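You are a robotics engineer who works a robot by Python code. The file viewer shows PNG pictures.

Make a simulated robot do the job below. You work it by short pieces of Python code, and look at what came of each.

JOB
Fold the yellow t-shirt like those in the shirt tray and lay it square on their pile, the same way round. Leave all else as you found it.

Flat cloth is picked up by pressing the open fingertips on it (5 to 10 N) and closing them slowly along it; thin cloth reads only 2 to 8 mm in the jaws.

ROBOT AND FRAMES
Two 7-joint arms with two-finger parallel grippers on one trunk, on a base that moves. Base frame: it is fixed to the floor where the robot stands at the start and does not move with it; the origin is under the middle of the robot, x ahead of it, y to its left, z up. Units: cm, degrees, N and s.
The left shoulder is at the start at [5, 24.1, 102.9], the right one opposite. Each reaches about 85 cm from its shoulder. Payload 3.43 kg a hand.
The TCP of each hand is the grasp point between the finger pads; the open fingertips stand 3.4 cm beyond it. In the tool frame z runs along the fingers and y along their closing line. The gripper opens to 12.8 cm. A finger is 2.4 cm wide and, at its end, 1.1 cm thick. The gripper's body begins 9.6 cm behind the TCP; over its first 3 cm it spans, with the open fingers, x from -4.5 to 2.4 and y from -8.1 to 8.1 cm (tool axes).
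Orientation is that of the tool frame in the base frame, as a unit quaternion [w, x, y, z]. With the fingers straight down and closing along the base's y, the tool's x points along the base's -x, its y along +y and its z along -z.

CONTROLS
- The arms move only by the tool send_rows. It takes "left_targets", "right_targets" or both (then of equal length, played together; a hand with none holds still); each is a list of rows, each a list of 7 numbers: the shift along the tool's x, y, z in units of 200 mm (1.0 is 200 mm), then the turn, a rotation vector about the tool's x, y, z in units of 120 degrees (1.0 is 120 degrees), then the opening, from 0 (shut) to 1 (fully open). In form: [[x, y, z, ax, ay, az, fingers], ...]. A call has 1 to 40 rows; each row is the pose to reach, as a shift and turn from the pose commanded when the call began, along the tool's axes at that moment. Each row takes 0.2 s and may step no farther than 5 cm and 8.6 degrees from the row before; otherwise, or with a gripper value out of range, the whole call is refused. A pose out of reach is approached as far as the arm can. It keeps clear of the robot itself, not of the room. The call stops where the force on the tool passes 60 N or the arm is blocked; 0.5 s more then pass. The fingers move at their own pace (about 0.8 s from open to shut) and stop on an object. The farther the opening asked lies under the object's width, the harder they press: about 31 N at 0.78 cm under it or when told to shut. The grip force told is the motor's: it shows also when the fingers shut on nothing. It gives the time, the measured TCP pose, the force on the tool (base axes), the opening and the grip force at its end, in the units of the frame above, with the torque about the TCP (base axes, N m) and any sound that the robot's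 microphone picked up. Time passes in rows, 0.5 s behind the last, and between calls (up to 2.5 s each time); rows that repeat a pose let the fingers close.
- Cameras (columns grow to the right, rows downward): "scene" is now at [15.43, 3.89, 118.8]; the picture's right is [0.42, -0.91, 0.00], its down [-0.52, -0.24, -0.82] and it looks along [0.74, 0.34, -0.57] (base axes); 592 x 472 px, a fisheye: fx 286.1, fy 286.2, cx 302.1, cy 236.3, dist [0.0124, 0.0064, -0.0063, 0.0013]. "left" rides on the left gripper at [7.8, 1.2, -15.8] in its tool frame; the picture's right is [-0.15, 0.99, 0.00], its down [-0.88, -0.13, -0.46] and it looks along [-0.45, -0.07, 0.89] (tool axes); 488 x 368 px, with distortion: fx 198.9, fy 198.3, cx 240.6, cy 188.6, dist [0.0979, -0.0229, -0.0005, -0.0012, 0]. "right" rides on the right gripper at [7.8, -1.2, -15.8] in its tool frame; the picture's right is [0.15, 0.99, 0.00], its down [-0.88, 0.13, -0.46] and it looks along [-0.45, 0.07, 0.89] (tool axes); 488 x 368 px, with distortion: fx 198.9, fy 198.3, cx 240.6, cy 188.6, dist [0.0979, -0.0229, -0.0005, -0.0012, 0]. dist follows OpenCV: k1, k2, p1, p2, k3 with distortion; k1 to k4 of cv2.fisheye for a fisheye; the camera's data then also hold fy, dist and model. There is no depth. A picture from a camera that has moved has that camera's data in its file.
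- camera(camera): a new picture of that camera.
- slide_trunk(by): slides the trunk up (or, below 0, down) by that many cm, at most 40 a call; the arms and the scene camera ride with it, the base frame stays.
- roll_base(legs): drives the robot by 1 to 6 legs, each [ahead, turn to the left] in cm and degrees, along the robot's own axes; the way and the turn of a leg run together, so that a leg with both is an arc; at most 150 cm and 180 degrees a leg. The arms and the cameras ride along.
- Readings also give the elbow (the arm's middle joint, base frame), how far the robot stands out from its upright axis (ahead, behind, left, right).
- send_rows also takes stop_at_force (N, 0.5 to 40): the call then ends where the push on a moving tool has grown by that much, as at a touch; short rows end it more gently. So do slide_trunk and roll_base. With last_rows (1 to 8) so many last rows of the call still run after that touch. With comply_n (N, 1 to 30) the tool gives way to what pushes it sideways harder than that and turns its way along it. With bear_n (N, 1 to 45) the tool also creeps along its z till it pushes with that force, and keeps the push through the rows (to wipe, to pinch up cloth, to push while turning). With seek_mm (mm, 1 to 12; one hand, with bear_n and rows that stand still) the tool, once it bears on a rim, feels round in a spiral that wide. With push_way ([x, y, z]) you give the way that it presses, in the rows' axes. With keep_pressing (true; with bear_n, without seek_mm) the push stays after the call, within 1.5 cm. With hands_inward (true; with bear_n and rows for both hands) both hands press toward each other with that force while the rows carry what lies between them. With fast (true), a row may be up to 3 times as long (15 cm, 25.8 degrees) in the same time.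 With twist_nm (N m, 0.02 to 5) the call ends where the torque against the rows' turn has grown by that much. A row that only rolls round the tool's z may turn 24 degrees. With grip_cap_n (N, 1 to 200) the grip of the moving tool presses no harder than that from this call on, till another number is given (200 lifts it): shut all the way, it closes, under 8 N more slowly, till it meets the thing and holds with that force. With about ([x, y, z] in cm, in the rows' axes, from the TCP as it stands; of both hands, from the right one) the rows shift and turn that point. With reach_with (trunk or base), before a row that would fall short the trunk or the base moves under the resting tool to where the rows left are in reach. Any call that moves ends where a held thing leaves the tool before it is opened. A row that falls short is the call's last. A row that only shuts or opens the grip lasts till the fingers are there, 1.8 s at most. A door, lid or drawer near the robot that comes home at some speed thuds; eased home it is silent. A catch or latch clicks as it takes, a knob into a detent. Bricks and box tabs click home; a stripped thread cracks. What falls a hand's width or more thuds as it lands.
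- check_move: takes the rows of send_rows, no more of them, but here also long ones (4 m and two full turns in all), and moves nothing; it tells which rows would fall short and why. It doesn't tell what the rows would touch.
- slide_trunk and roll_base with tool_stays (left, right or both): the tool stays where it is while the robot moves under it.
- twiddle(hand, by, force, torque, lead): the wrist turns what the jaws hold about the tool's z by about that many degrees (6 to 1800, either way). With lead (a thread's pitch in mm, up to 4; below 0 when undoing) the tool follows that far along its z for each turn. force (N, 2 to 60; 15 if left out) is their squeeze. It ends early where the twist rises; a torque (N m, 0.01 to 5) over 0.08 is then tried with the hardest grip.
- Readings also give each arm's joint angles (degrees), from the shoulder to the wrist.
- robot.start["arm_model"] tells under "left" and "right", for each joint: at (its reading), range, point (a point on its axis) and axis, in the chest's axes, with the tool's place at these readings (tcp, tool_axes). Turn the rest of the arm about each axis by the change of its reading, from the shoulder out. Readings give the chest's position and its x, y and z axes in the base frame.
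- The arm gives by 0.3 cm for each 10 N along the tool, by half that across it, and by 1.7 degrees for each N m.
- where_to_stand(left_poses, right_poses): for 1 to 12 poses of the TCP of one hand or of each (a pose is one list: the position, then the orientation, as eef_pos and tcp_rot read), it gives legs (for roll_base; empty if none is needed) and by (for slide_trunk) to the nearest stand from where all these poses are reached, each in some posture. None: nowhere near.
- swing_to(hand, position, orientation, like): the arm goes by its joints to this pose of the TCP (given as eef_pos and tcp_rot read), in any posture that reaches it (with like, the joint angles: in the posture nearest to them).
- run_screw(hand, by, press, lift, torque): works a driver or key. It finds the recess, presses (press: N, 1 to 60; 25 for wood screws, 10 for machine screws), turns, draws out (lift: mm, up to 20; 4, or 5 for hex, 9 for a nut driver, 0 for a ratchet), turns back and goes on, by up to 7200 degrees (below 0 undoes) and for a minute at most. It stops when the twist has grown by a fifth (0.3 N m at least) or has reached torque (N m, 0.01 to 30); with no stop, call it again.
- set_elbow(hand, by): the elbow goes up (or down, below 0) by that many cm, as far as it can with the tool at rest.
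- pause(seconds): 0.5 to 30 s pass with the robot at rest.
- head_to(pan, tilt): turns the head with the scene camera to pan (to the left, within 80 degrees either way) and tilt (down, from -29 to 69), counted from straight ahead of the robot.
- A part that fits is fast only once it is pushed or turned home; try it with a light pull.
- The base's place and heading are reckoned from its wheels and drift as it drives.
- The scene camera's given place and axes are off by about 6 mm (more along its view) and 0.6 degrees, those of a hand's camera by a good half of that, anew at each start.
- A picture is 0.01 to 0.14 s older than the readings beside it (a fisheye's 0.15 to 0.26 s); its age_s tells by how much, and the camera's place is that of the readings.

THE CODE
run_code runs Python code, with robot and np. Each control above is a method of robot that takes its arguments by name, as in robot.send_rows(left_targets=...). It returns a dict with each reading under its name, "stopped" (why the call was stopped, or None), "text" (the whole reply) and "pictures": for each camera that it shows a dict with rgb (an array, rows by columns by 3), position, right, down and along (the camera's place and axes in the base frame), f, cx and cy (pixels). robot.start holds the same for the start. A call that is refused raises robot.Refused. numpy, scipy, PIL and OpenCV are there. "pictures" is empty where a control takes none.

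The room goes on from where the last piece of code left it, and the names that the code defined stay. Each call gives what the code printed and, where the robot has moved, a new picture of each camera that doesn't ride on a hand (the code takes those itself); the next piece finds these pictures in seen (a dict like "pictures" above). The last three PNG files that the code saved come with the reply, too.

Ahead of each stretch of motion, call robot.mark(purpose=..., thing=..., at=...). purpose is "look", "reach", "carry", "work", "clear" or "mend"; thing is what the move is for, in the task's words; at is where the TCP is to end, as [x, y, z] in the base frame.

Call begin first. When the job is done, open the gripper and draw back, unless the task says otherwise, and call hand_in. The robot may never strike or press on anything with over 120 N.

Request:
begin()

```text
The code runs in /workdir/runs/start0.
time: 0.0
left_eef_pos: [34.46, 27.35, 95.63]
left_tcp_rot: [0.0, -0.001, 1.0, 0.0]
left_contact_force: [-0.1, 1.1, 0.3]
left_torque: [0.03, 0.01, 0.0]
left_gripper_width: 12.82
left_finger_force: 0.2
left_joint angles: [-18.8, 127.1, 38.5, 120.1, 127.2, -84.4, 46.8]
left_elbow: [12.9, 48.01, 121.05]
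right_eef_pos: [43.46, -6.85, 95.8]
right_tcp_rot: [0.001, 0.0, 1.0, 0.0]
right_contact_force: [0.4, 0.7, -0.2]
right_torque: [-0.01, 0.04, 0.01]
right_gripper_width: 12.78
right_finger_force: 0.1
right_joint angles: [95.3, 19.0, -66.4, 91.8, -83.6, 115.1, -104.7]
right_elbow: [34.94, -32.55, 106.73]
trunk travel left (down, up): [-20.0, 20.1]
robot x, y, heading: [0.16, -0.4, 0.2]
stands out: [48.0, 28.0, 55.5, 39.3]
chest position: [0.03, 0.1, 102.92]
chest axes: [[1.0, 0.0, 0.0], [0.0, 1.0, 0.0], [0.0, 0.0, 1.0]]
head pan, tilt: [24.8, 35.0]
at 0 s; pictures: scene
```

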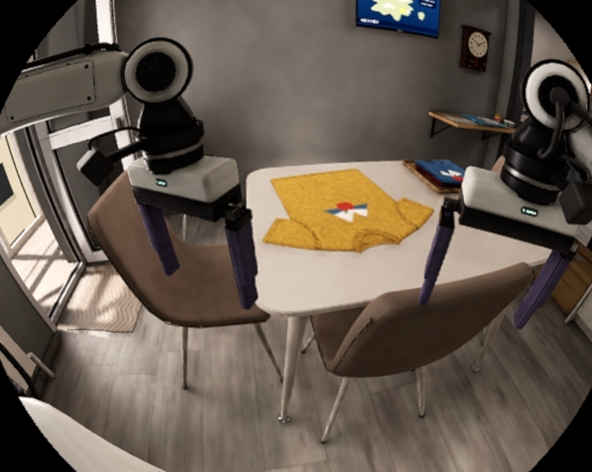

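```python
from PIL import Image
import cv2, json
print({k:(v if k not in('pictures','arm_model','text') else '...') for k,v in robot.start.items()})
print(robot.start['arm_model'])
p=robot.start['pictures']['scene']
print({k:v for k,v in p.items() if k!='rgb'})
def save(img,name,s=1,crop=None):
    im=Image.fromarray(np.asarray(img).astype(np.uint8))
    if crop: im=im.crop(crop)
    if s!=1: im=im.resize((int(im.width*s),int(im.height*s)),Image.LANCZOS)
    im.save(name)
save(p['rgb'],'a.png',4,(230,130,592,330))
r=robot.camera(camera='left'); print(r.keys()); L=r['pictures']['left']; save(L['rgb'],'l.png',2)
r=robot.camera(camera='right'); R=r['pictures']['right']; save(R['rgb'],'r.png',2)
print({k:v for k,v in R.items() if k!='rgb'})
```

```text
{'stopped': None, 'text': '...', 'time': 0.0, 'left_eef_pos': [34.46, 27.35, 95.63], 'left_tcp_rot': [0.0, -0.001, 1.0, 0.0], 'left_contact_force': [-0.1, 1.1, 0.3], 'left_torque': [0.03, 0.01, 0.0], 'left_gripper_width': 12.82, 'left_finger_force': 0.2, 'left_joint angles': [-18.8, 127.1, 38.5, 120.1, 127.2, -84.4, 46.8], 'left_elbow': [12.9, 48.01, 121.05], 'right_eef_pos': [43.46, -6.85, 95.8], 'right_tcp_rot': [0.001, 0.0, 1.0, 0.0], 'right_contact_force': [0.4, 0.7, -0.2], 'right_torque': [-0.01, 0.04, 0.01], 'right_gripper_width': 12.78, 'right_finger_force': 0.1, 'right_joint angles': [95.3, 19.0, -66.4, 91.8, -83.6, 115.1, -104.7], 'right_elbow': [34.94, -32.55, 106.73], 'trunk travel left (down, up)': [-20.0, 20.1], 'robot x, y, heading': [0.16, -0.4, 0.2], 'stands out': [48.0, 28.0, 55.5, 39.3], 'chest position': [0.03, 0.1, 102.92], 'chest axes': [[1.0, 0.0, 0.0], [0.0, 1.0, 0.0], [0.0, 0.0, 1.0]], 'head pan, tilt': [24.8, 35.0], 'pictures': '...', 'arm_model': '...'}
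{'left': {'at': [-18.85, 127.06, 38.54, 120.07, 127.25, -84.39, 46.84], 'range': [[-66.0, 170.0], [-23.0, 147.0], [-147.0, 147.0], [2.0, 144.0], [-164.0, 164.0], [-115.0, 115.0], [-172.0, 172.0]], 'point': [[5.0, 17.68, 0.0], [5.0, 24.12, 0.0], [6.81, 31.54, 5.3], [12.84, 48.1, 18.12], [20.62, 42.15, 18.39], [34.54, 27.36, 16.4], [34.54, 27.36, 10.9]], 'axis': [[0.0, -1.0, 0.0], [0.9464, 0.0, -0.3231], [-0.1947, -0.798, -0.5704], [0.388, 0.4714, -0.792], [-0.682, 0.7248, 0.0973], [-0.7283, -0.6852, -0.0004], [-0.0006, 0.0, 1.0]], 'slides': [False, False, False, False, False, False, False], 'tcp': [34.55, 27.36, -7.2], 'tool_axes': [[-1.0, -0.0016, -0.0006], [-0.0016, 1.0, 0.0], [0.0006, 0.0, -1.0]]}, 'right': {'at': [95.34, 19.05, -66.37, 91.81, -83.57, 115.08, -104.75], 'range': [[-66.0, 170.0], [-23.0, 147.0], [-147.0, 147.0], [2.0, 144.0], [-164.0, 164.0], [-115.0, 115.0], [-172.0, 172.0]], 'point': [[5.0, -17.67, 0.0], [5.0, -24.11, 0.0], [13.75, -27.15, 0.82], [34.7, -32.5, 3.58], [38.81, -24.69, 7.85], [43.51, -6.82, 16.5], [43.51, -6.82, 11.0]], 'axis': [[0.0, -1.0, 0.0], [0.093, 0.0, -0.9957], [0.9412, -0.3263, 0.0879], [-0.2154, -0.3788, 0.9], [0.2305, 0.8759, 0.4238], [-0.9671, 0.2545, 0.0], [0.0, 0.0, -1.0]], 'slides': [False, False, False, False, False, False, False], 'tcp': [43.51, -6.82, -7.1], 'tool_axes': [[-1.0, -0.0001, 0.0], [-0.0001, 1.0, 0.0], [0.0, 0.0, -1.0]]}}
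{'position': array([ 15.43,   3.89, 118.8 ]), 'right': array([ 0.4187, -0.9081,  0.    ]), 'down': array([-0.521 , -0.2402, -0.8191]), 'along': array([ 0.7438,  0.3429, -0.5737]), 'f': 286.1, 'cx': 302.1, 'cy': 236.3, 'fy': 286.2, 'dist': array([ 0.0124,  0.0064, -0.0063,  0.0013]), 'model': 'fisheye', 'age_s': 0.225}
dict_keys(['stopped', 'text', 'taken', 'pictures'])
{'position': array([ 35.7 ,  -7.86, 111.53]), 'right': array([-1.455e-01,  9.893e-01,  9.000e-04]), 'down': array([0.881 , 0.1292, 0.455 ]), 'along': array([ 0.4501,  0.067 , -0.8904]), 'f': 198.9, 'cx': 240.6, 'cy': 188.6, 'fy': 198.3, 'dist': array([ 0.0979, -0.0229, -0.0005, -0.0012,  0.    ]), 'model': 'radial', 'age_s': 0.019}
at 0 s; pictures: a.png, l.png, r.png
```

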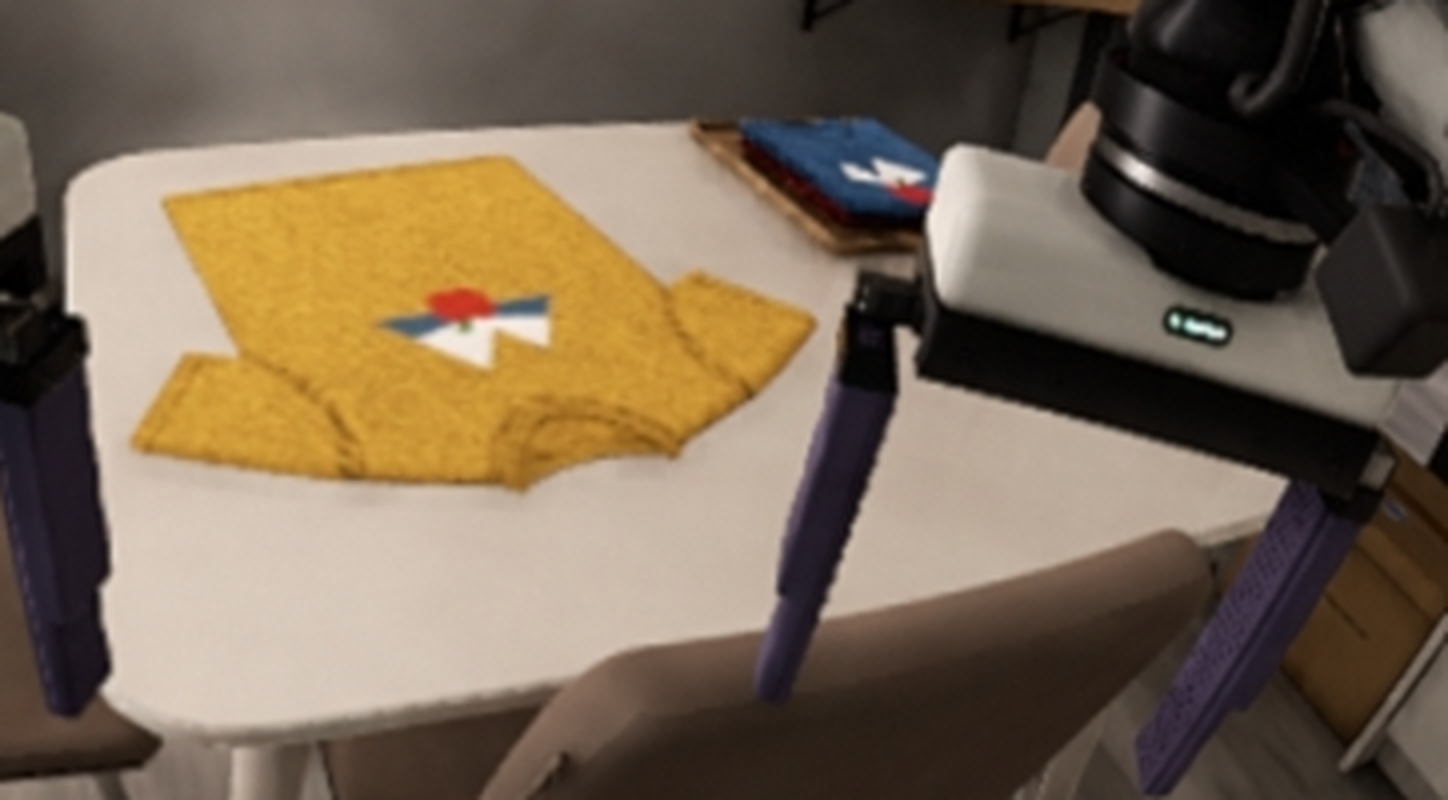

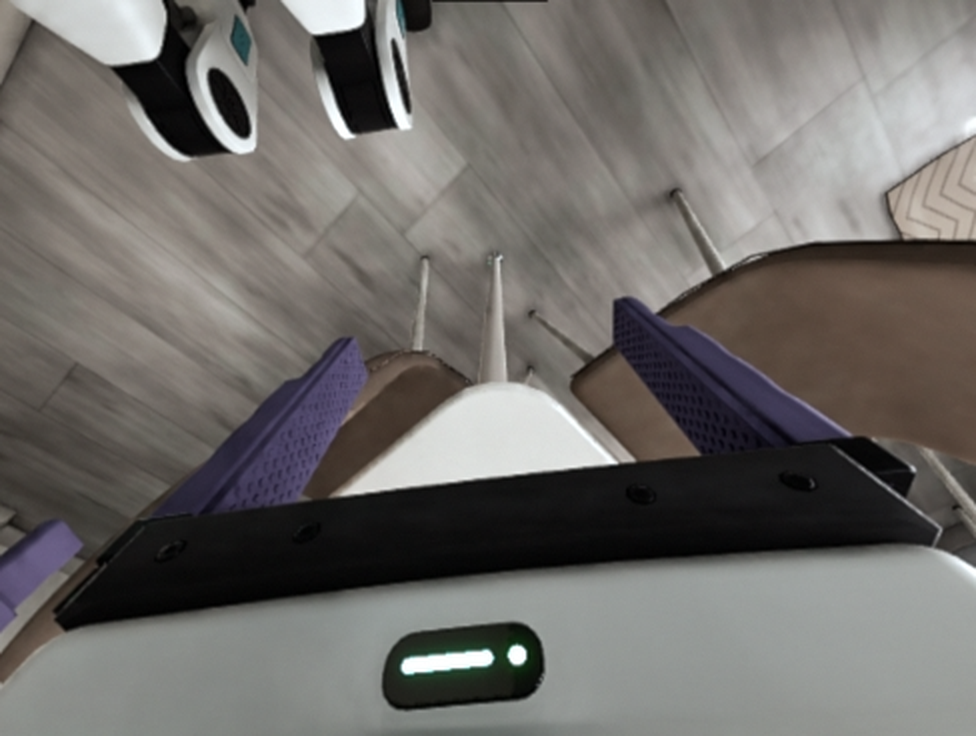

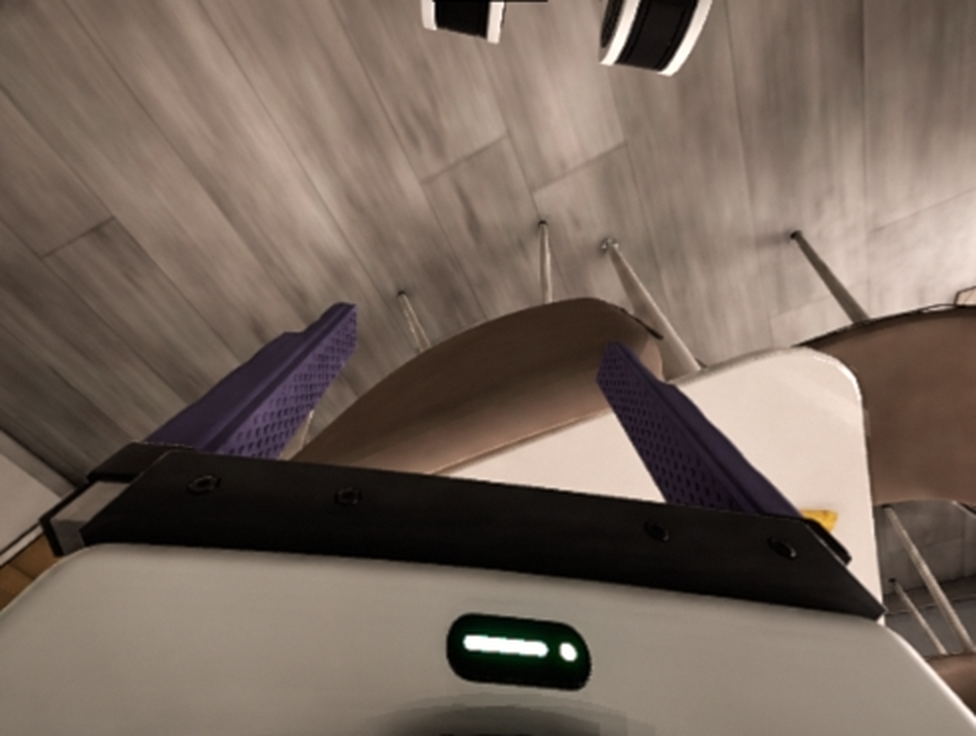

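```python
def ray(p,u,v):
    K=np.array([[p['f'],0,p['cx']],[0,p.get('fy',p['f']),p['cy']],[0,0,1.]])
    pt=np.array([[[u,v]]],float)
    if p['model']=='fisheye':
        x=(u-p['cx'])/p['f']; y=(v-p['cy'])/p['fy']; td=np.hypot(x,y); k=p['dist']; t=td
        for i in range(20):
            f=t*(1+k[0]*t**2+k[1]*t**4+k[2]*t**6+k[3]*t**8)-td
            df=1+3*k[0]*t**2+5*k[1]*t**4+7*k[2]*t**6+9*k[3]*t**8
            t-=f/df
        s=np.sin(t)/max(td,1e-9); d=np.array([x*s,y*s,np.cos(t)])
    else:
        q=cv2.undistortPointsIter(pt,K,np.array(p['dist']),None,None,(3,50,1e-9))[0,0]; d=np.array([q[0],q[1],1])
    w=d[0]*np.array(p['right'])+d[1]*np.array(p['down'])+d[2]*np.array(p['along'])
    return np.array(p['position'],float), w/np.linalg.norm(w)
def hit(p,u,v,z):
    o,d=ray(p,u,v); return o+d*(z-o[2])/d[2]
def proj(p,P):
    P=np.asarray(P,float); sh=P.shape[:-1]; P=P.reshape(-1,3)-np.array(p['position'])
    X=P@np.array(p['right']);Y=P@np.array(p['down']);Z=P@np.array(p['along']); k=p['dist']
    if p['model']=='fisheye':
        r=np.hypot(X,Y); t=np.arctan2(r,Z); td=t*(1+k[0]*t**2+k[1]*t**4+k[2]*t**6+k[3]*t**8)
        x=X/np.maximum(r,1e-9)*td;y=Y/np.maximum(r,1e-9)*td
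    else:
        Z=np.where(Z>1e-3,Z,1e-3)
        a=X/Z;b=Y/Z;r2=a*a+b*b; r2c=np.minimum(r2,3.0);s=1+k[0]*r2c+k[1]*r2c**2
        x=a*s+2*k[2]*a*b+k[3]*(r2c+2*a*a)*(r2<3);y=b*s+k[2]*(r2c+2*b*b)*(r2<3)+2*k[3]*a*b
    return np.stack([x*p['f']+p['cx'],y*p['fy']+p['cy']],-1).reshape(*sh,2)
def tri(*obs):
    A=np.zeros((3,3));b=np.zeros(3);rs=[]
    for p,u,v in obs:
        o,d=ray(p,u,v);M=np.eye(3)-np.outer(d,d);A+=M;b+=M@o;rs.append((o,M))
    X=np.linalg.solve(A,b); return X.round(2),[round(float(np.linalg.norm(M@(X-o))),2) for o,M in rs]
def ortho(p,z,x0,x1,y0,y1,s=8,name=None,grid=10):
    # picture: up = +x, left = +y
    xs=np.arange(x1,x0,-1/s);ys=np.arange(y1,y0,-1/s)
    X,Y=np.meshgrid(xs,ys,indexing='ij')
    uv=proj(p,np.stack([X,Y,np.full_like(X,z)],-1)).astype(np.float32)
    im=cv2.remap(np.ascontiguousarray(p['rgb']).astype(np.uint8),uv[...,0],uv[...,1],cv2.INTER_CUBIC)
    if grid:
        for x in range(int(np.ceil(x0/grid)*grid),int(x1)+1,grid):
            r=int((x1-x)*s); cv2.line(im,(0,r),(im.shape[1],r),(0,255,255),1); cv2.putText(im,str(x),(2,r-2),0,0.45,(0,255,0),1)
        for y in range(int(np.ceil(y0/grid)*grid),int(y1)+1,grid):
            c=int((y1-y)*s); cv2.line(im,(c,0),(c,im.shape[0]),(0,255,255),1); cv2.putText(im,str(y),(c+2,12),0,0.45,(0,255,0),1)
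    if name: Image.fromarray(im).save(name)
    return im
S0=robot.start['pictures']['scene']
print('leg foot',tri((S0,284,421),(L,495/2,257/2),(R,608/2,243/2)))
print('sleeve',tri((S0,263,240.5),(R,837/2,513/2)))
print('floor', hit(S0,284,421,0),hit(S0,324,442,0),hit(S0,185,388,0),hit(S0,421,416,0),hit(S0,477,370,0))
for z in (72,75,78): print(z,hit(S0,263,240.5,z),hit(R,837/2,513/2,z))
ortho(S0,75,20,150,-60,90,6,'o.png')
```

```text
leg foot (array([48.47, 28.76, -4.11]), [1.16, 0.65, 0.55])
sleeve (array([65.65, 38.25, 75.31]), [0.11, 0.11])
floor [47.79302317 26.89526446  0.        ] [45.98330977  8.56192759  0.        ] [39.48510046 72.95004264  0.        ] [ 70.13847942 -26.32080413   0.        ] [101.4111888 -51.1984174   0.       ]
72 [69.63936628 40.97704946 72.        ] [68.25780491 42.30480791 72.        ]
75 [66.1644069  38.59967449 75.        ] [65.78693684 38.49771396 75.        ]
78 [62.68944752 36.22229953 78.        ] [63.31606877 34.69062002 78.        ]
at 0 s; pictures: o.png
```

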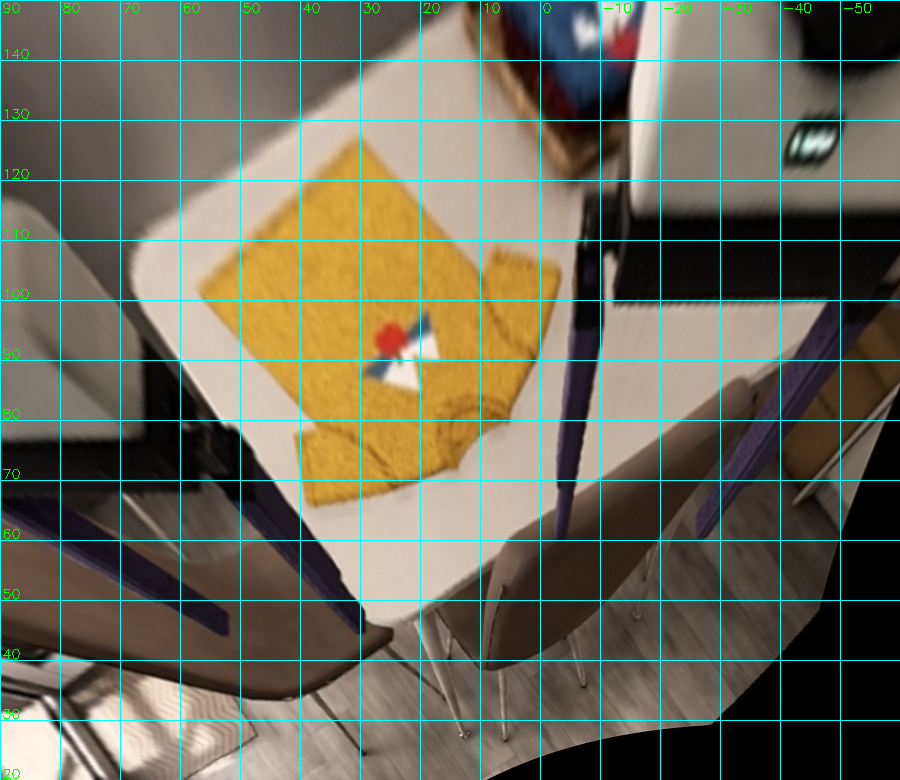

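```python
print('base bits',tri((L,185/2,160/2),(R,465/2,40/2)),tri((L,380/2,132/2),(R,645/2,72/2)))
robot.mark(purpose='look',thing='shirt tray and the floor round the table',at=[43.5,-6.9,95.8])
r=robot.head_to(pan=-30,tilt=30); print(r['text'])
S1=robot.camera(camera='scene')['pictures']['scene']; save(S1['rgb'],'a.png',2)
```

```text
base bits (array([ 21.5 , -11.95,  45.19]), [0.79, 0.79]) (array([20.22, 13.92, 37.28]), [0.38, 0.38])
time: 1.6
left_eef_pos: [34.46, 27.35, 95.63]
left_tcp_rot: [0.0, -0.001, 1.0, 0.0]
left_contact_force: [-0.1, -0.2, -0.2]
left_torque: [0.01, -0.01, -0.03]
left_gripper_width: 12.82
left_finger_force: 0.0
left_joint angles: [-18.8, 127.1, 38.5, 120.1, 127.2, -84.4, 46.8]
left_elbow: [12.9, 48.01, 121.05]
right_eef_pos: [43.46, -6.85, 95.8]
right_tcp_rot: [0.001, 0.0, 1.0, 0.0]
right_contact_force: [0.2, -0.9, -0.5]
right_torque: [-0.01, -0.05, 0.0]
right_gripper_width: 12.78
right_finger_force: 0.0
right_joint angles: [95.3, 19.0, -66.4, 91.8, -83.6, 115.1, -104.8]
right_elbow: [34.94, -32.55, 106.73]
trunk travel left (down, up): [-20.0, 20.1]
robot x, y, heading: [0.16, -0.4, 0.2]
stands out: [48.0, 28.0, 55.5, 39.3]
chest position: [0.03, 0.1, 102.91]
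chest axes: [[1.0, 0.0, 0.0], [0.0, 1.0, 0.0], [0.0, 0.0, 1.0]]
head pan, tilt: [-29.9, 30.0]
at 2 s; pictures: scene, a.png
```

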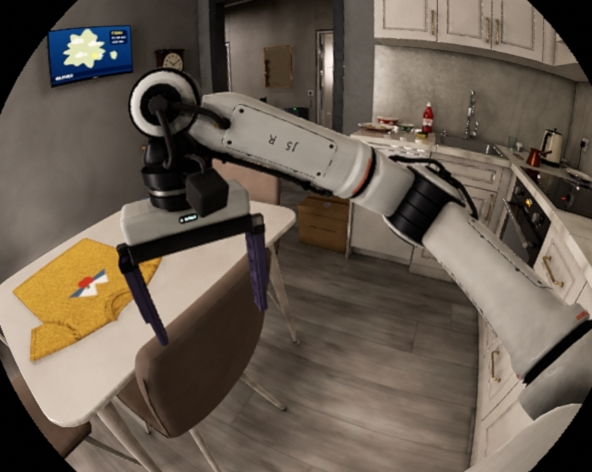

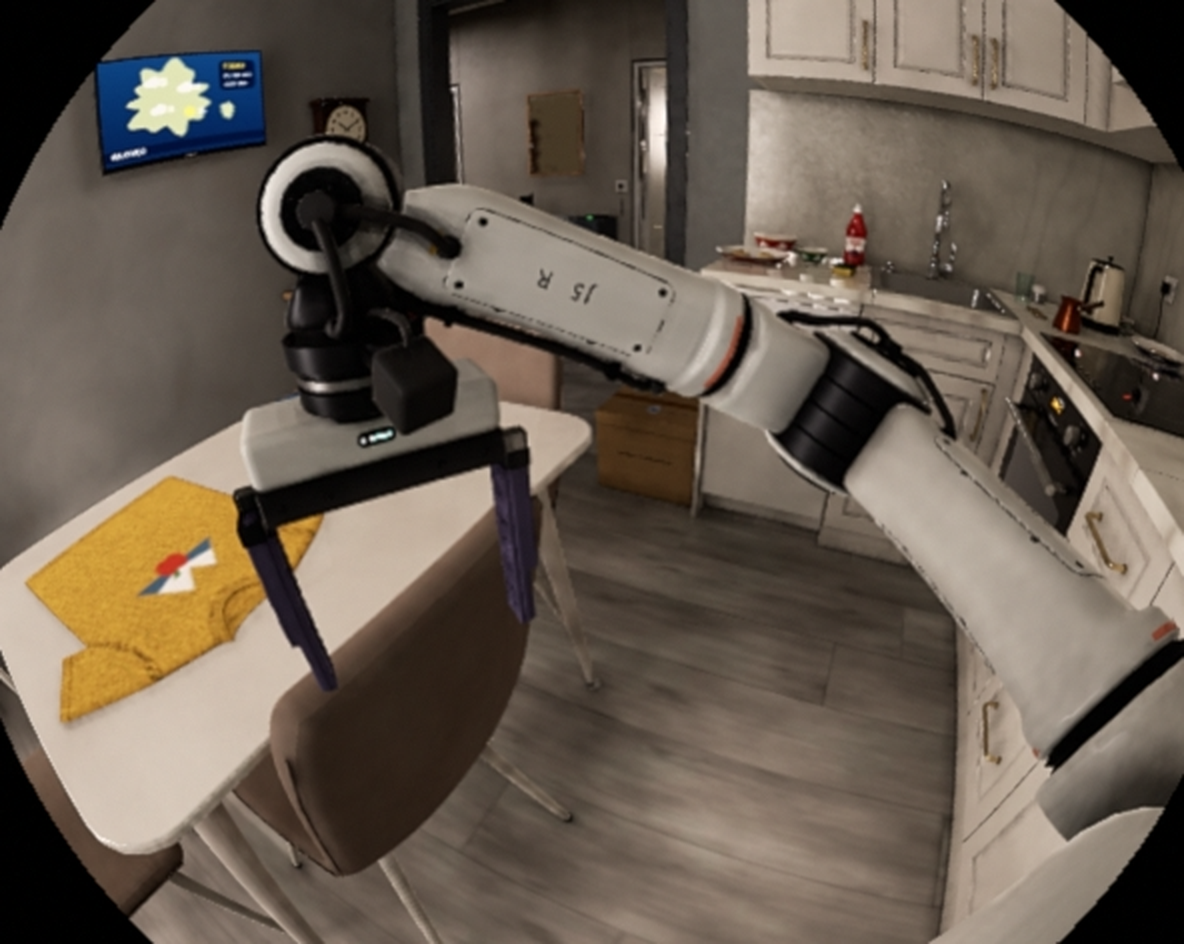

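```python
a=ortho(S0,0,-30,280,-200,200,2.5,grid=20); b=ortho(S1,0,-30,280,-200,200,2.5,grid=20)
Image.fromarray(a).save('a.png');Image.fromarray(b).save('b.png')
ortho(S1,75,20,190,-90,90,5,'c.png')
for uv in [(595,687),(568,818),(696,514),(819,548),(955,600),(940,930),(600,490),(695,503)]:
    print(uv,hit(S1,uv[0]/2,uv[1]/2,0).round(0))
```

```text
(595, 687) [ 99. -50.   0.]
(568, 818) [ 69. -26.   0.]
(696, 514) [ 151. -123.    0.]
(819, 548) [ 111. -148.    0.]
(955, 600) [  62. -168.    0.]
(940, 930) [ -1. -75.   0.]
(600, 490) [ 184. -100.    0.]
(695, 503) [ 157. -127.    0.]
at 2 s; pictures: a.png, b.png, c.png
```

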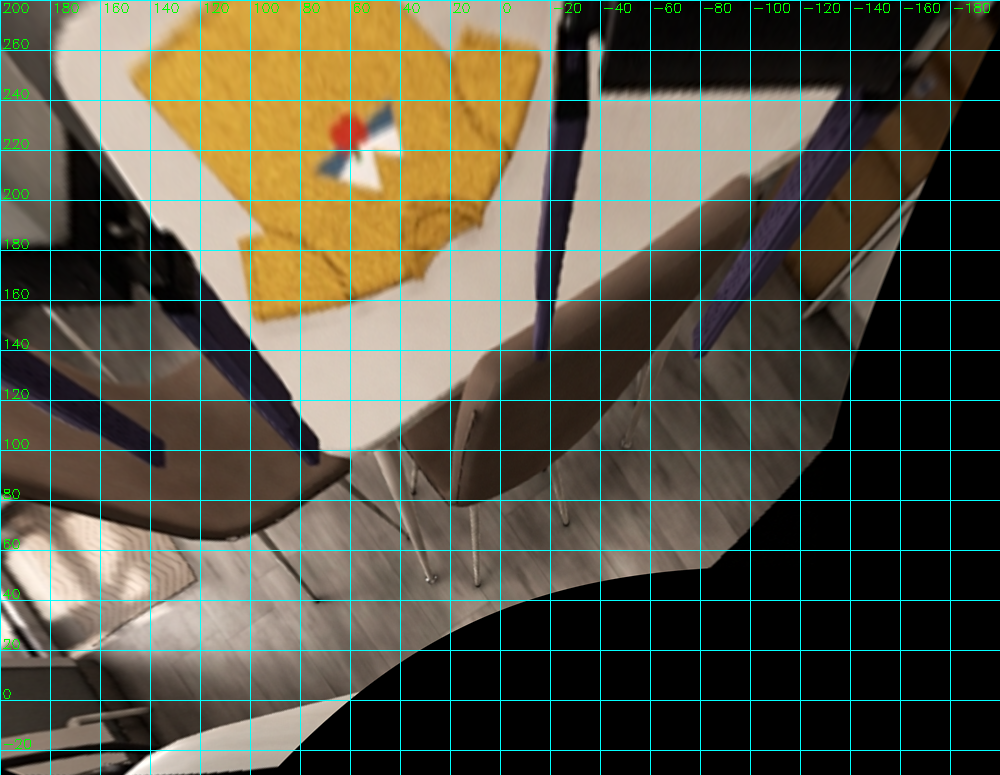

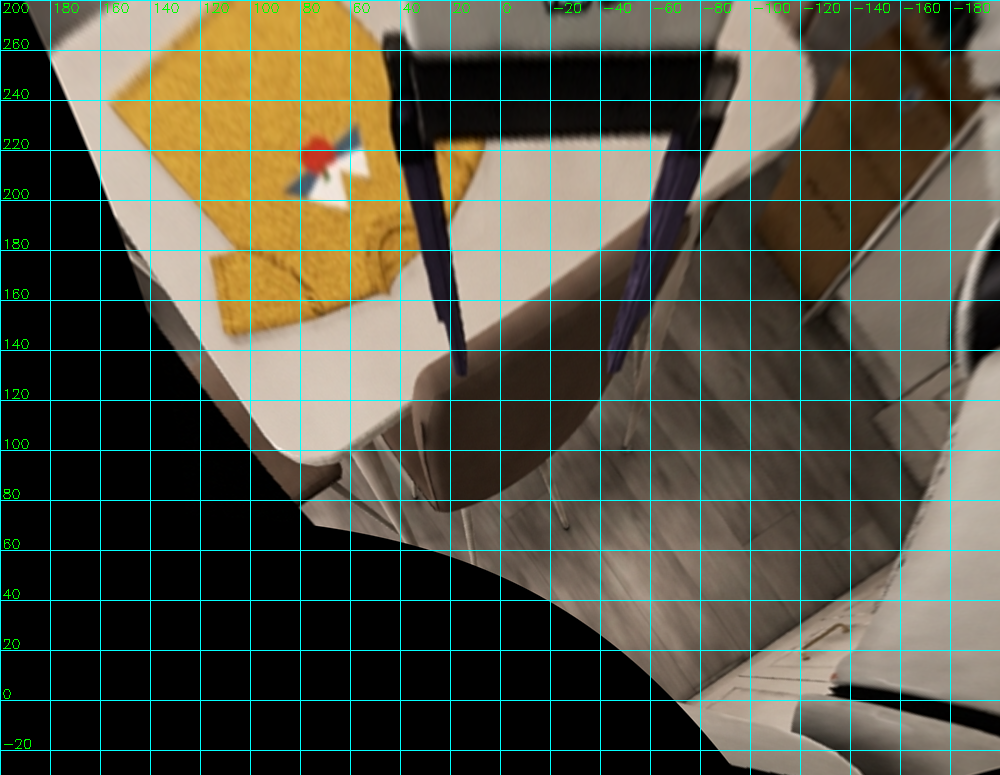

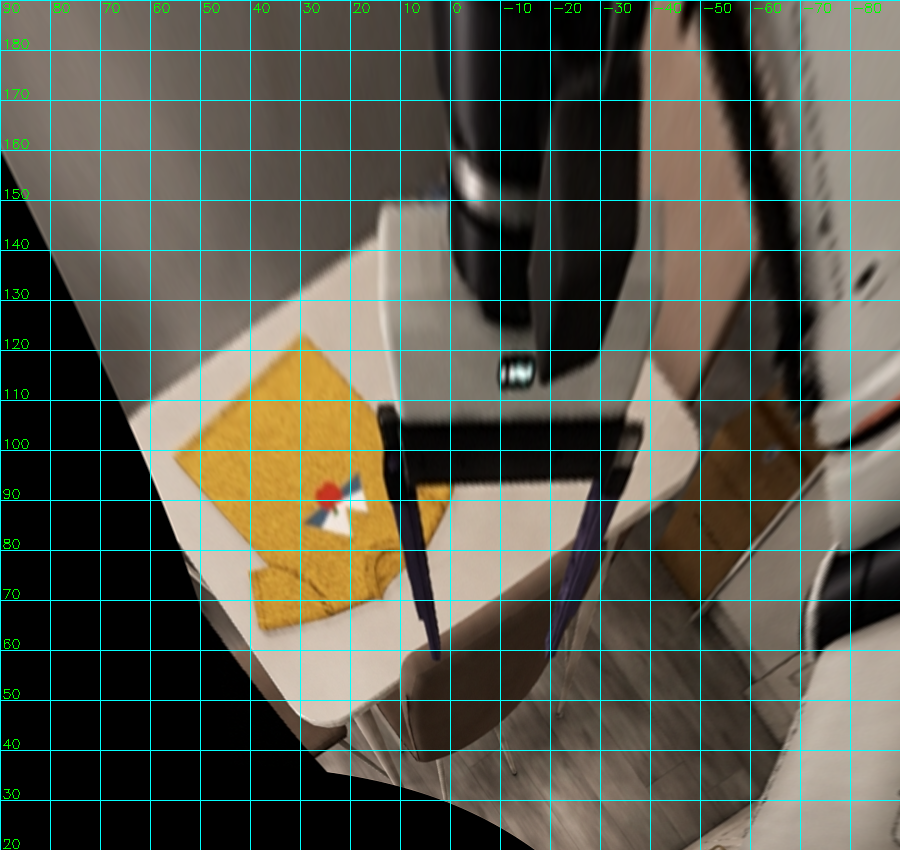

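```python
def enh(img,g=0.6): return (255*(np.asarray(img)/255.)**g).astype(np.uint8)
save(enh(S0['rgb']),'a.png',4,(0,100,300,420))
save(enh(S0['rgb']),'b.png',4,(330,0,592,260))
save(enh(S1['rgb']),'c.png',4,(150,0,420,280))
```

```text
at 2 s; pictures: a.png, b.png, c.png
```

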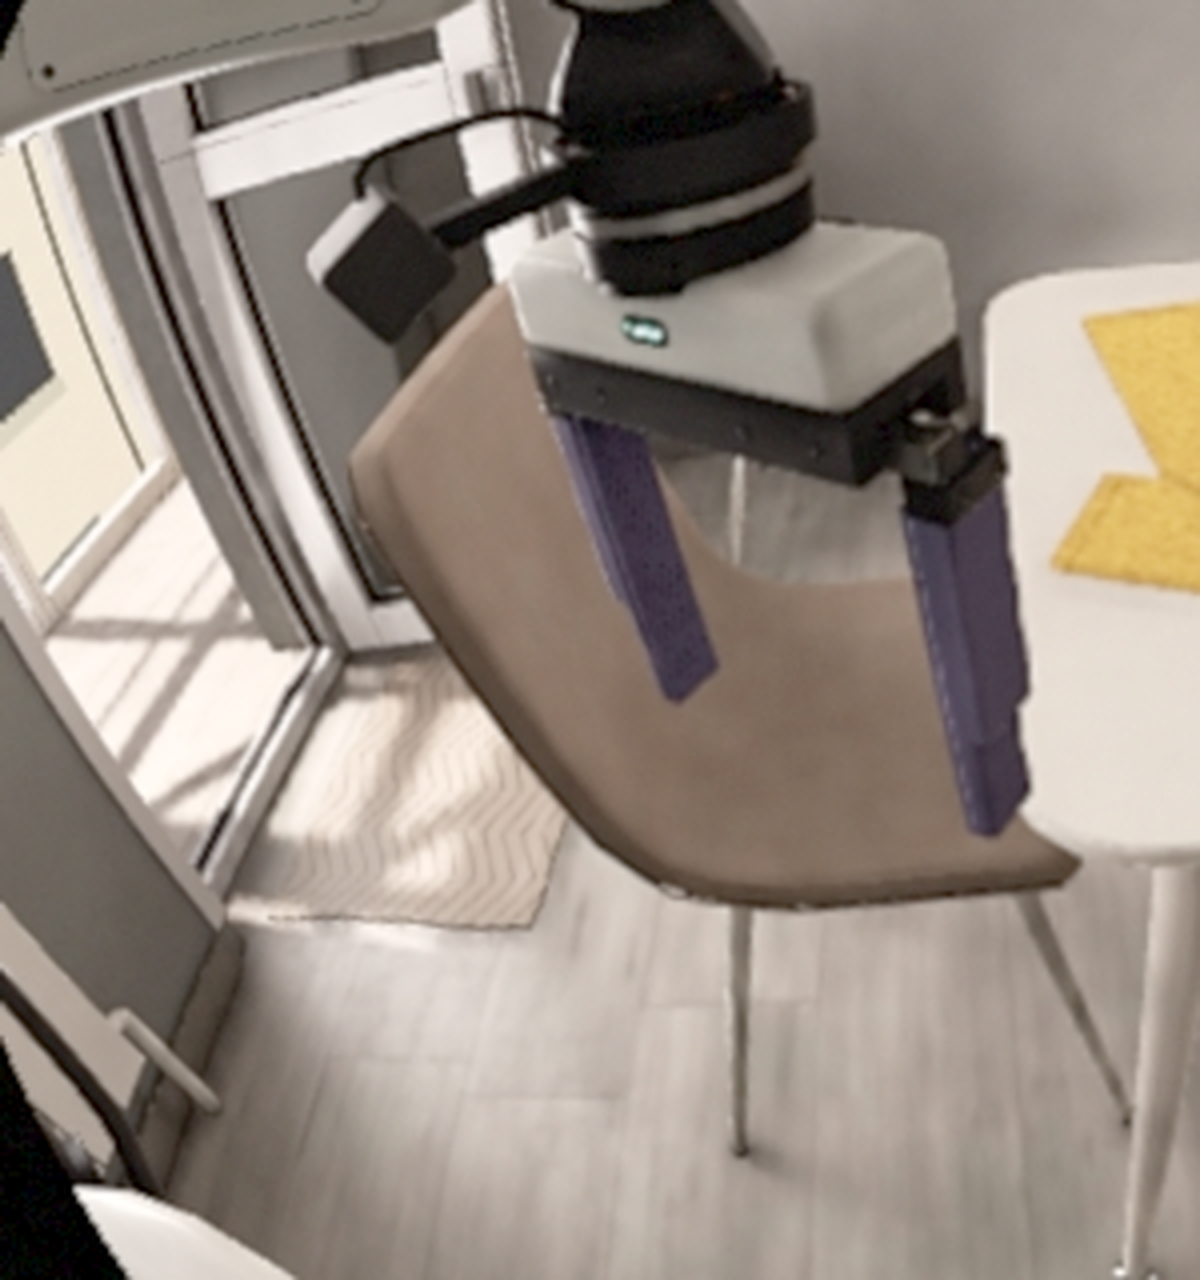

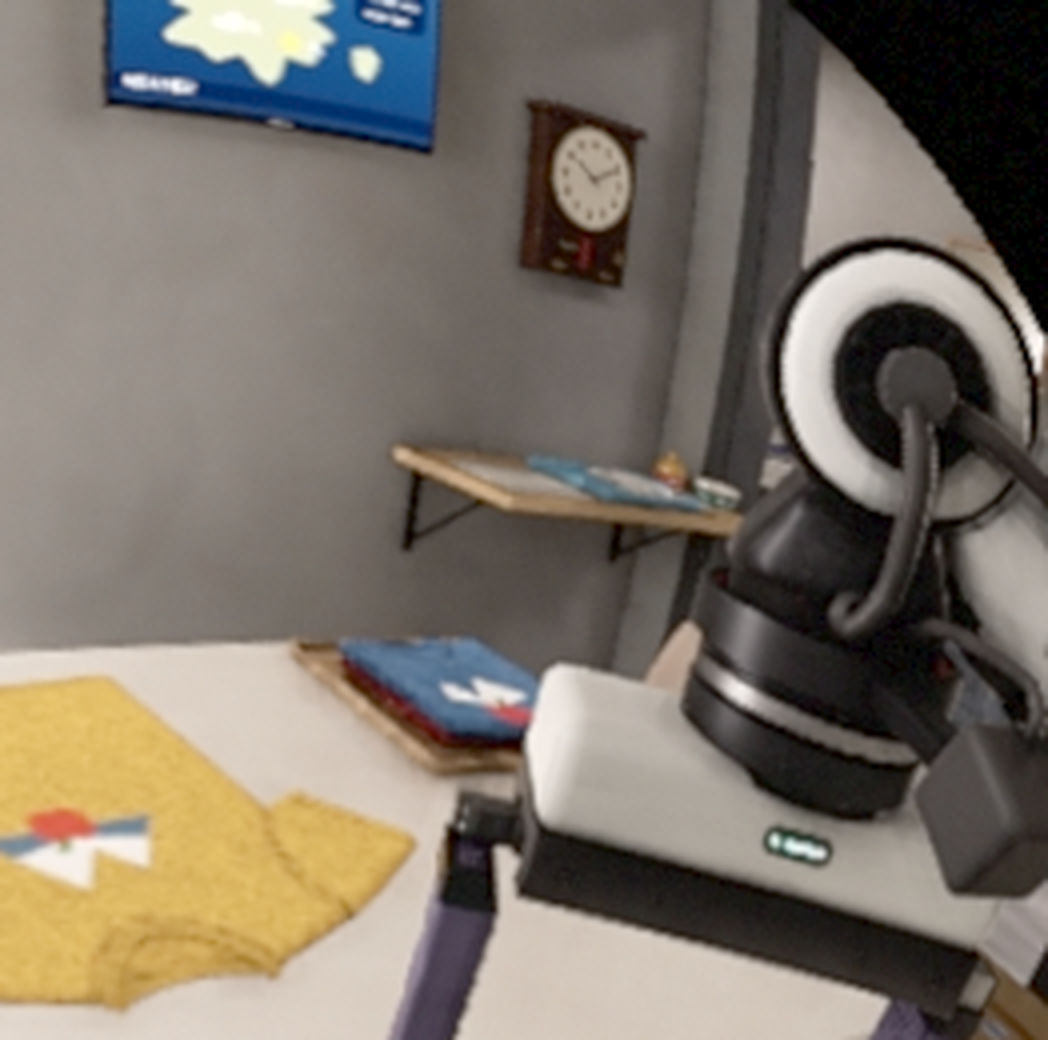

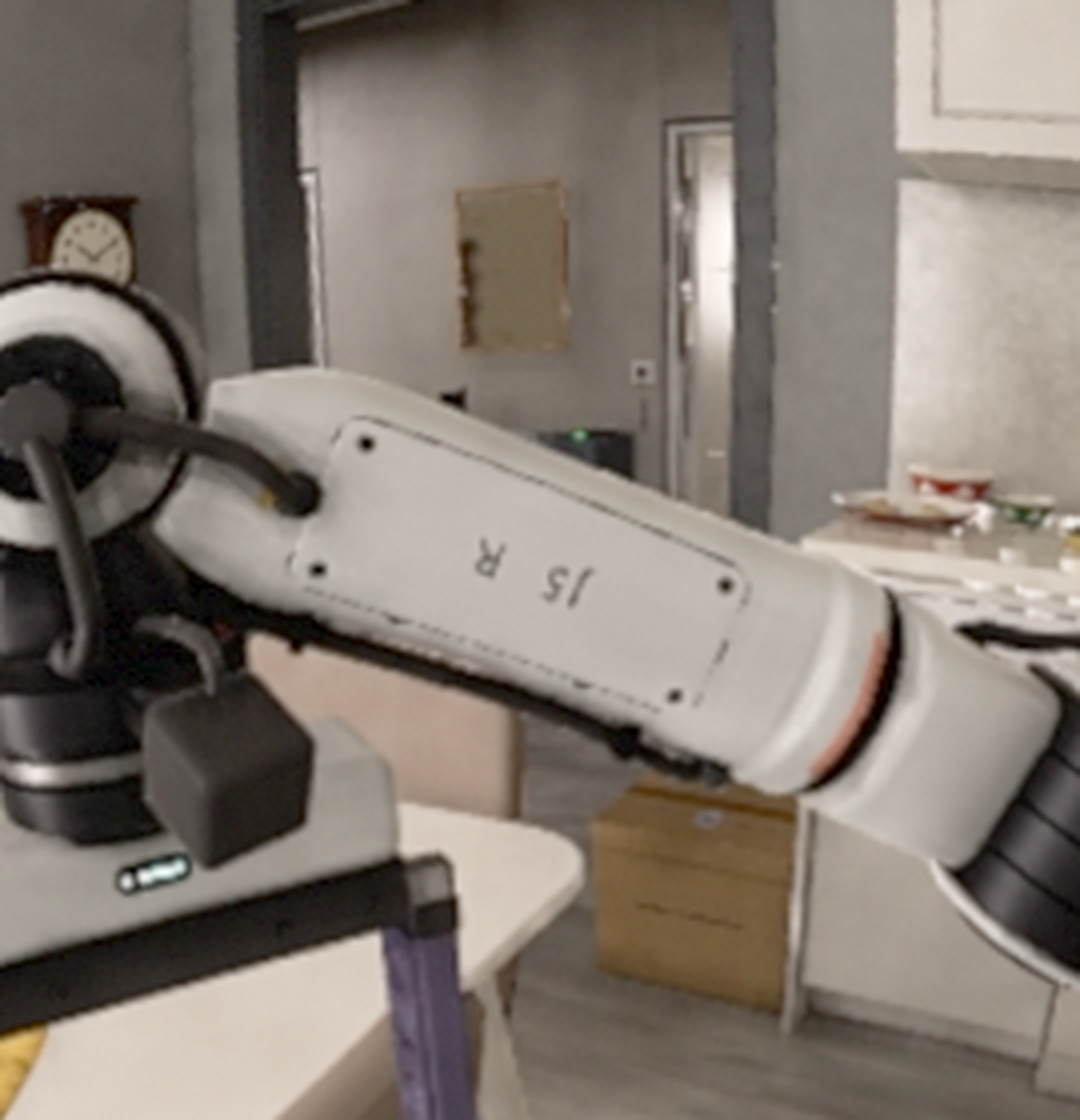

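```python
th=np.radians(34.5); U=np.array([np.cos(th),np.sin(th),0]);W=np.array([-np.sin(th),np.cos(th),0])
def rm(P): return np.array([P@U,P@W,P[2]]).round(0)
for n,(x,y) in dict(wall=(700,455),wall2=(760,452),hinge=(345,650),doorb=(440,642),frame=(225,925),rug=(530,925),rug2=(565,820),chairleg=(740,1155),chairleg2=(1128,1120),tableleg=(1135,1275),chairleg3=(742,460),rad=(215,1108),wallb=(165,1190)).items():
    P=hit(S0,x/4,100+y/4,0);print(n,P.round(0),rm(P))
print('table')
for n,(u,v) in dict(nl=(272,315),n2=(345,305),n3=(540,262),l1=(257,290),l2=(246,185),f1=(270,167),f2=(400,161)).items():
    P=hit(S0,u,v,75);print(n,P.round(0),rm(P))
for n,(x,y) in dict(r1=(580,860),r2=(530,825),r3=(400,803),n=(470,985)).items():
    P=hit(S1,150+x/4,y/4,75);print(n,P.round(0),rm(P))
for n,(x,y) in dict(box=(597,965),box2=(782,1012),cab=(790,1035),cab2=(1040,1085)).items():
    P=hit(S1,150+x/4,y/4,0);print(n,P.round(0),rm(P))
for uv in [(595,687),(568,818),(955,600),(940,930)]: print(uv,rm(hit(S1,uv[0]/2,uv[1]/2,0)))
for z in (80,85,90):
    print('chairback L',z,rm(hit(S0,352/4,100+465/4,z)),rm(hit(S0,505/4,100+285/4,z)),'R',rm(hit(S1,150+520/4,712/4,z)),rm(hit(S1,150+250/4,640/4,z)),'N',rm(hit(S0,385,294,z)),rm(hit(S0,527,264,z)))
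# wall bits
for n,(x,y) in dict(tv=(108,103),tv2=(432,152),shelf=(397,452),shelf2=(508,505),corner=(612,660),brk=(408,548)).items():
    o,d=ray(S0,330+x/4,y/4); 
    for uu in (200,215,230): print(n,uu,rm(o+d*(uu-o@U)/(d@U)),end=' | ')
    print()
```

```text
wall [154. 191.   0.] [235.  70.   0.]
wall2 [161. 178.   0.] [233.  56.   0.]
hinge [ 68. 211.   0.] [176. 135.   0.]
doorb [ 81. 192.   0.] [175. 112.   0.]
frame [ 15. 169.   0.] [108. 130.   0.]
rug [ 48. 121.   0.] [109.  73.   0.]
rug2 [ 65. 132.   0.] [128.  72.   0.]
chairleg [39. 73.  0.] [73. 38.  0.]
chairleg2 [65. 37.  0.] [74. -7.  0.]
tableleg [49. 27.  0.] [56. -5.  0.]
chairleg3 [156. 180.   0.] [231.  60.   0.]
rad [ -4. 140.   0.] [ 76. 118.   0.]
wallb [-17. 136.   0.] [ 63. 122.   0.]
table
nl [45. 24. 75.] [51. -6. 75.]
n2 [54. 12. 75.] [ 51. -21.  75.]
n3 [ 90. -40.  75.] [ 51. -84.  75.]
l1 [50. 30. 75.] [58. -3. 75.]
l2 [94. 63. 75.] [113.  -1.  75.]
f1 [113.  64.  75.] [129. -11.  75.]
f2 [148.  14.  75.] [130. -72.  75.]
r1 [ 97. -49.  75.] [ 52. -95.  75.]
r2 [106. -48.  75.] [  60. -100.   75.]
r3 [118. -39.  75.] [ 75. -99.  75.]
n [ 82. -32.  75.] [ 50. -73.  75.]
box [ 189. -102.    0.] [  98. -191.    0.]
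box2 [ 156. -124.    0.] [  59. -191.    0.]
cab [ 149. -121.   -0.] [  55. -184.   -0.]
cab2 [ 113. -150.   -0.] [   8. -188.   -0.]
(595, 687) [ 53. -98.   0.]
(568, 818) [ 42. -61.   0.]
(955, 600) [ -44. -173.    0.]
(940, 930) [-43. -61.   0.]
chairback L 80 [93. 53. 80.] [132.  53.  80.] R [  70. -117.   80.] [ 124. -131.   80.] N [ 48. -27.  80.] [ 48. -69.  80.]
chairback L 85 [83. 45. 85.] [117.  46.  85.] R [  63. -103.   85.] [ 109. -116.   85.] N [ 44. -24.  85.] [ 44. -61.  85.]
chairback L 90 [73. 38. 90.] [102.  38.  90.] R [ 55. -90.  90.] [  95. -101.   90.] N [ 40. -22.  90.] [ 39. -53.  90.]
tv 200 [200. -72. 143.] | tv 215 [215. -77. 145.] | tv 230 [230. -83. 147.] | 
tv2 200 [ 200. -133.  144.] | tv2 215 [ 215. -144.  146.] | tv2 230 [ 230. -154.  149.] | 
shelf 200 [ 200. -133.   87.] | shelf 215 [ 215. -143.   85.] | shelf 230 [ 230. -153.   82.] | 
shelf2 200 [ 200. -162.   79.] | shelf2 215 [ 215. -175.   76.] | shelf2 230 [ 230. -187.   72.] | 
corner 200 [ 200. -203.   46.] | corner 215 [ 215. -218.   40.] | corner 230 [ 230. -234.   34.] | 
brk 200 [ 200. -139.   68.] | brk 215 [ 215. -150.   64.] | brk 230 [ 230. -160.   60.] |
at 2 s; pictures: none, as the robot has not moved
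```

```python
save(enh(L['rgb']),'a.png',4,(0,0,280,120)); save(enh(R['rgb']),'b.png',4,(180,0,420,100))
for z in (0,10,20,30,40):
    print(z,[hit(L,u/2,v/2,z).round(0)[:2].tolist() for u,v in [(150,150),(255,150),(340,137),(410,125)]],[hit(R,u/2,v/2,z).round(0)[:2].tolist() for u,v in [(422,28),(500,42),(602,62),(680,75)]])
for z in (85,87,89): print(rm(hit(S0,502.5,155.5,z)))
o,d=ray(S0,530/4,150); print(rm(o+d*(175-o@U)/(d@U)), rm(hit(S0,738/4,100+560/4,0)))
print([m for m in dir(robot) if not m.startswith('_')])
```

```text
0 [[14.0, -47.0], [16.0, -23.0], [16.0, -3.0], [16.0, 14.0]] [[13.0, -24.0], [12.0, -7.0], [13.0, 15.0], [13.0, 33.0]]
10 [[15.0, -40.0], [17.0, -19.0], [17.0, -0.0], [17.0, 15.0]] [[15.0, -22.0], [14.0, -7.0], [15.0, 13.0], [15.0, 29.0]]
20 [[16.0, -33.0], [18.0, -14.0], [18.0, 3.0], [18.0, 16.0]] [[17.0, -21.0], [17.0, -7.0], [17.0, 11.0], [17.0, 25.0]]
30 [[17.0, -26.0], [19.0, -9.0], [19.0, 5.0], [19.0, 18.0]] [[19.0, -19.0], [19.0, -7.0], [19.0, 9.0], [19.0, 22.0]]
40 [[19.0, -20.0], [20.0, -5.0], [20.0, 8.0], [20.0, 19.0]] [[21.0, -18.0], [21.0, -7.0], [21.0, 7.0], [21.0, 18.0]]
[ 115. -125.   85.]
[ 109. -118.   87.]
[ 103. -111.   89.]
[175.  67.  78.] [192.  54.   0.]
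['Refused', 'start']
at 2 s; pictures: a.png, b.png
```

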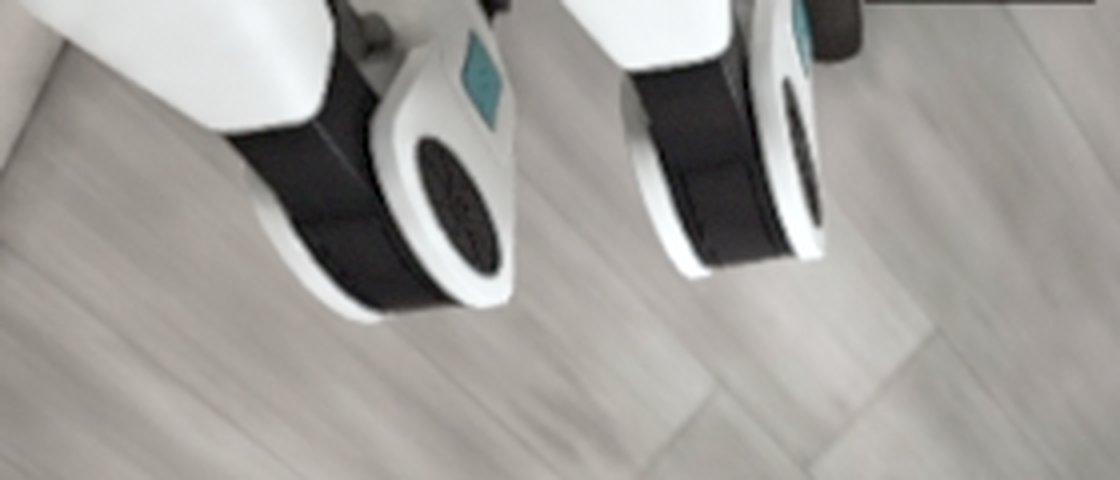

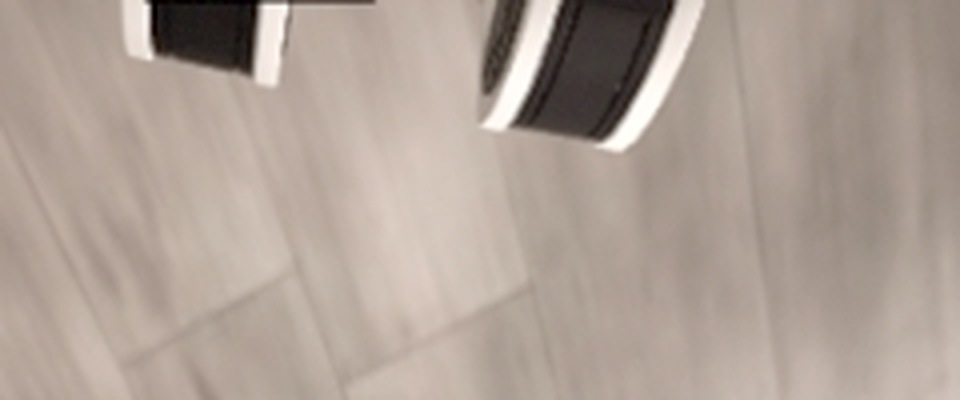

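```python
def brief(r,keys=('stopped','time','left_eef_pos','left_tcp_rot','left_contact_force','left_gripper_width','left_joint angles','left_elbow','right_eef_pos','right_tcp_rot','right_contact_force','right_gripper_width','right_joint angles','right_elbow','robot x, y, heading','chest position','stands out')):
    global last
    last=r
    for k in keys:
        if k in r: print(k,r[k],end='; ')
    print()
    ex=[l for l in r['text'].split('\n') if not any(l.startswith(k) for k in ('time','left_','right_','trunk travel','robot x','stands out','chest','head pan'))]
    if ex: print('>>',ex)
def shot(c='scene'): return robot.camera(camera=c)['pictures'][c]
def b2(u,w,z=0): return (u*U+w*W+np.array([0,0,z])).round(1).tolist()
robot.mark(purpose='reach',thing='yellow t-shirt (drive round to the free side of the table)',at=b2(112,-45,108))
r=robot.slide_trunk(by=12)
r=robot.head_to(pan=35,tilt=38)
r=robot.roll_base(legs=[[10,-55.9],[82,0]]); brief(r)
S2=shot(); save(enh(S2['rgb'],0.75),'a.png',2)
```

```text
stopped None; time 12.5; left_eef_pos [96.45, -88.29, 107.63]; left_tcp_rot [0.0, 0.478, 0.879, -0.001]; left_contact_force [0.1, 0.2, -0.3]; left_gripper_width 12.82; left_joint angles [-18.7, 127.1, 38.5, 120.1, 127.3, -84.5, 46.8]; left_elbow [102.05, -58.84, 133.04]; right_eef_pos [72.49, -114.49, 107.69]; right_tcp_rot [0.0, 0.479, 0.878, 0.0]; right_contact_force [0.1, 0.5, 0.0]; right_gripper_width 12.78; right_joint angles [95.5, 19.1, -66.5, 91.8, -83.4, 115.0, -104.8]; right_elbow [46.39, -120.97, 118.41]; robot x, y, heading [54.42, -74.32, -57.2]; chest position [54.77, -74.15, 114.7]; stands out [48.0, 28.0, 55.5, 39.2];
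at 12 s; pictures: scene, a.png
```

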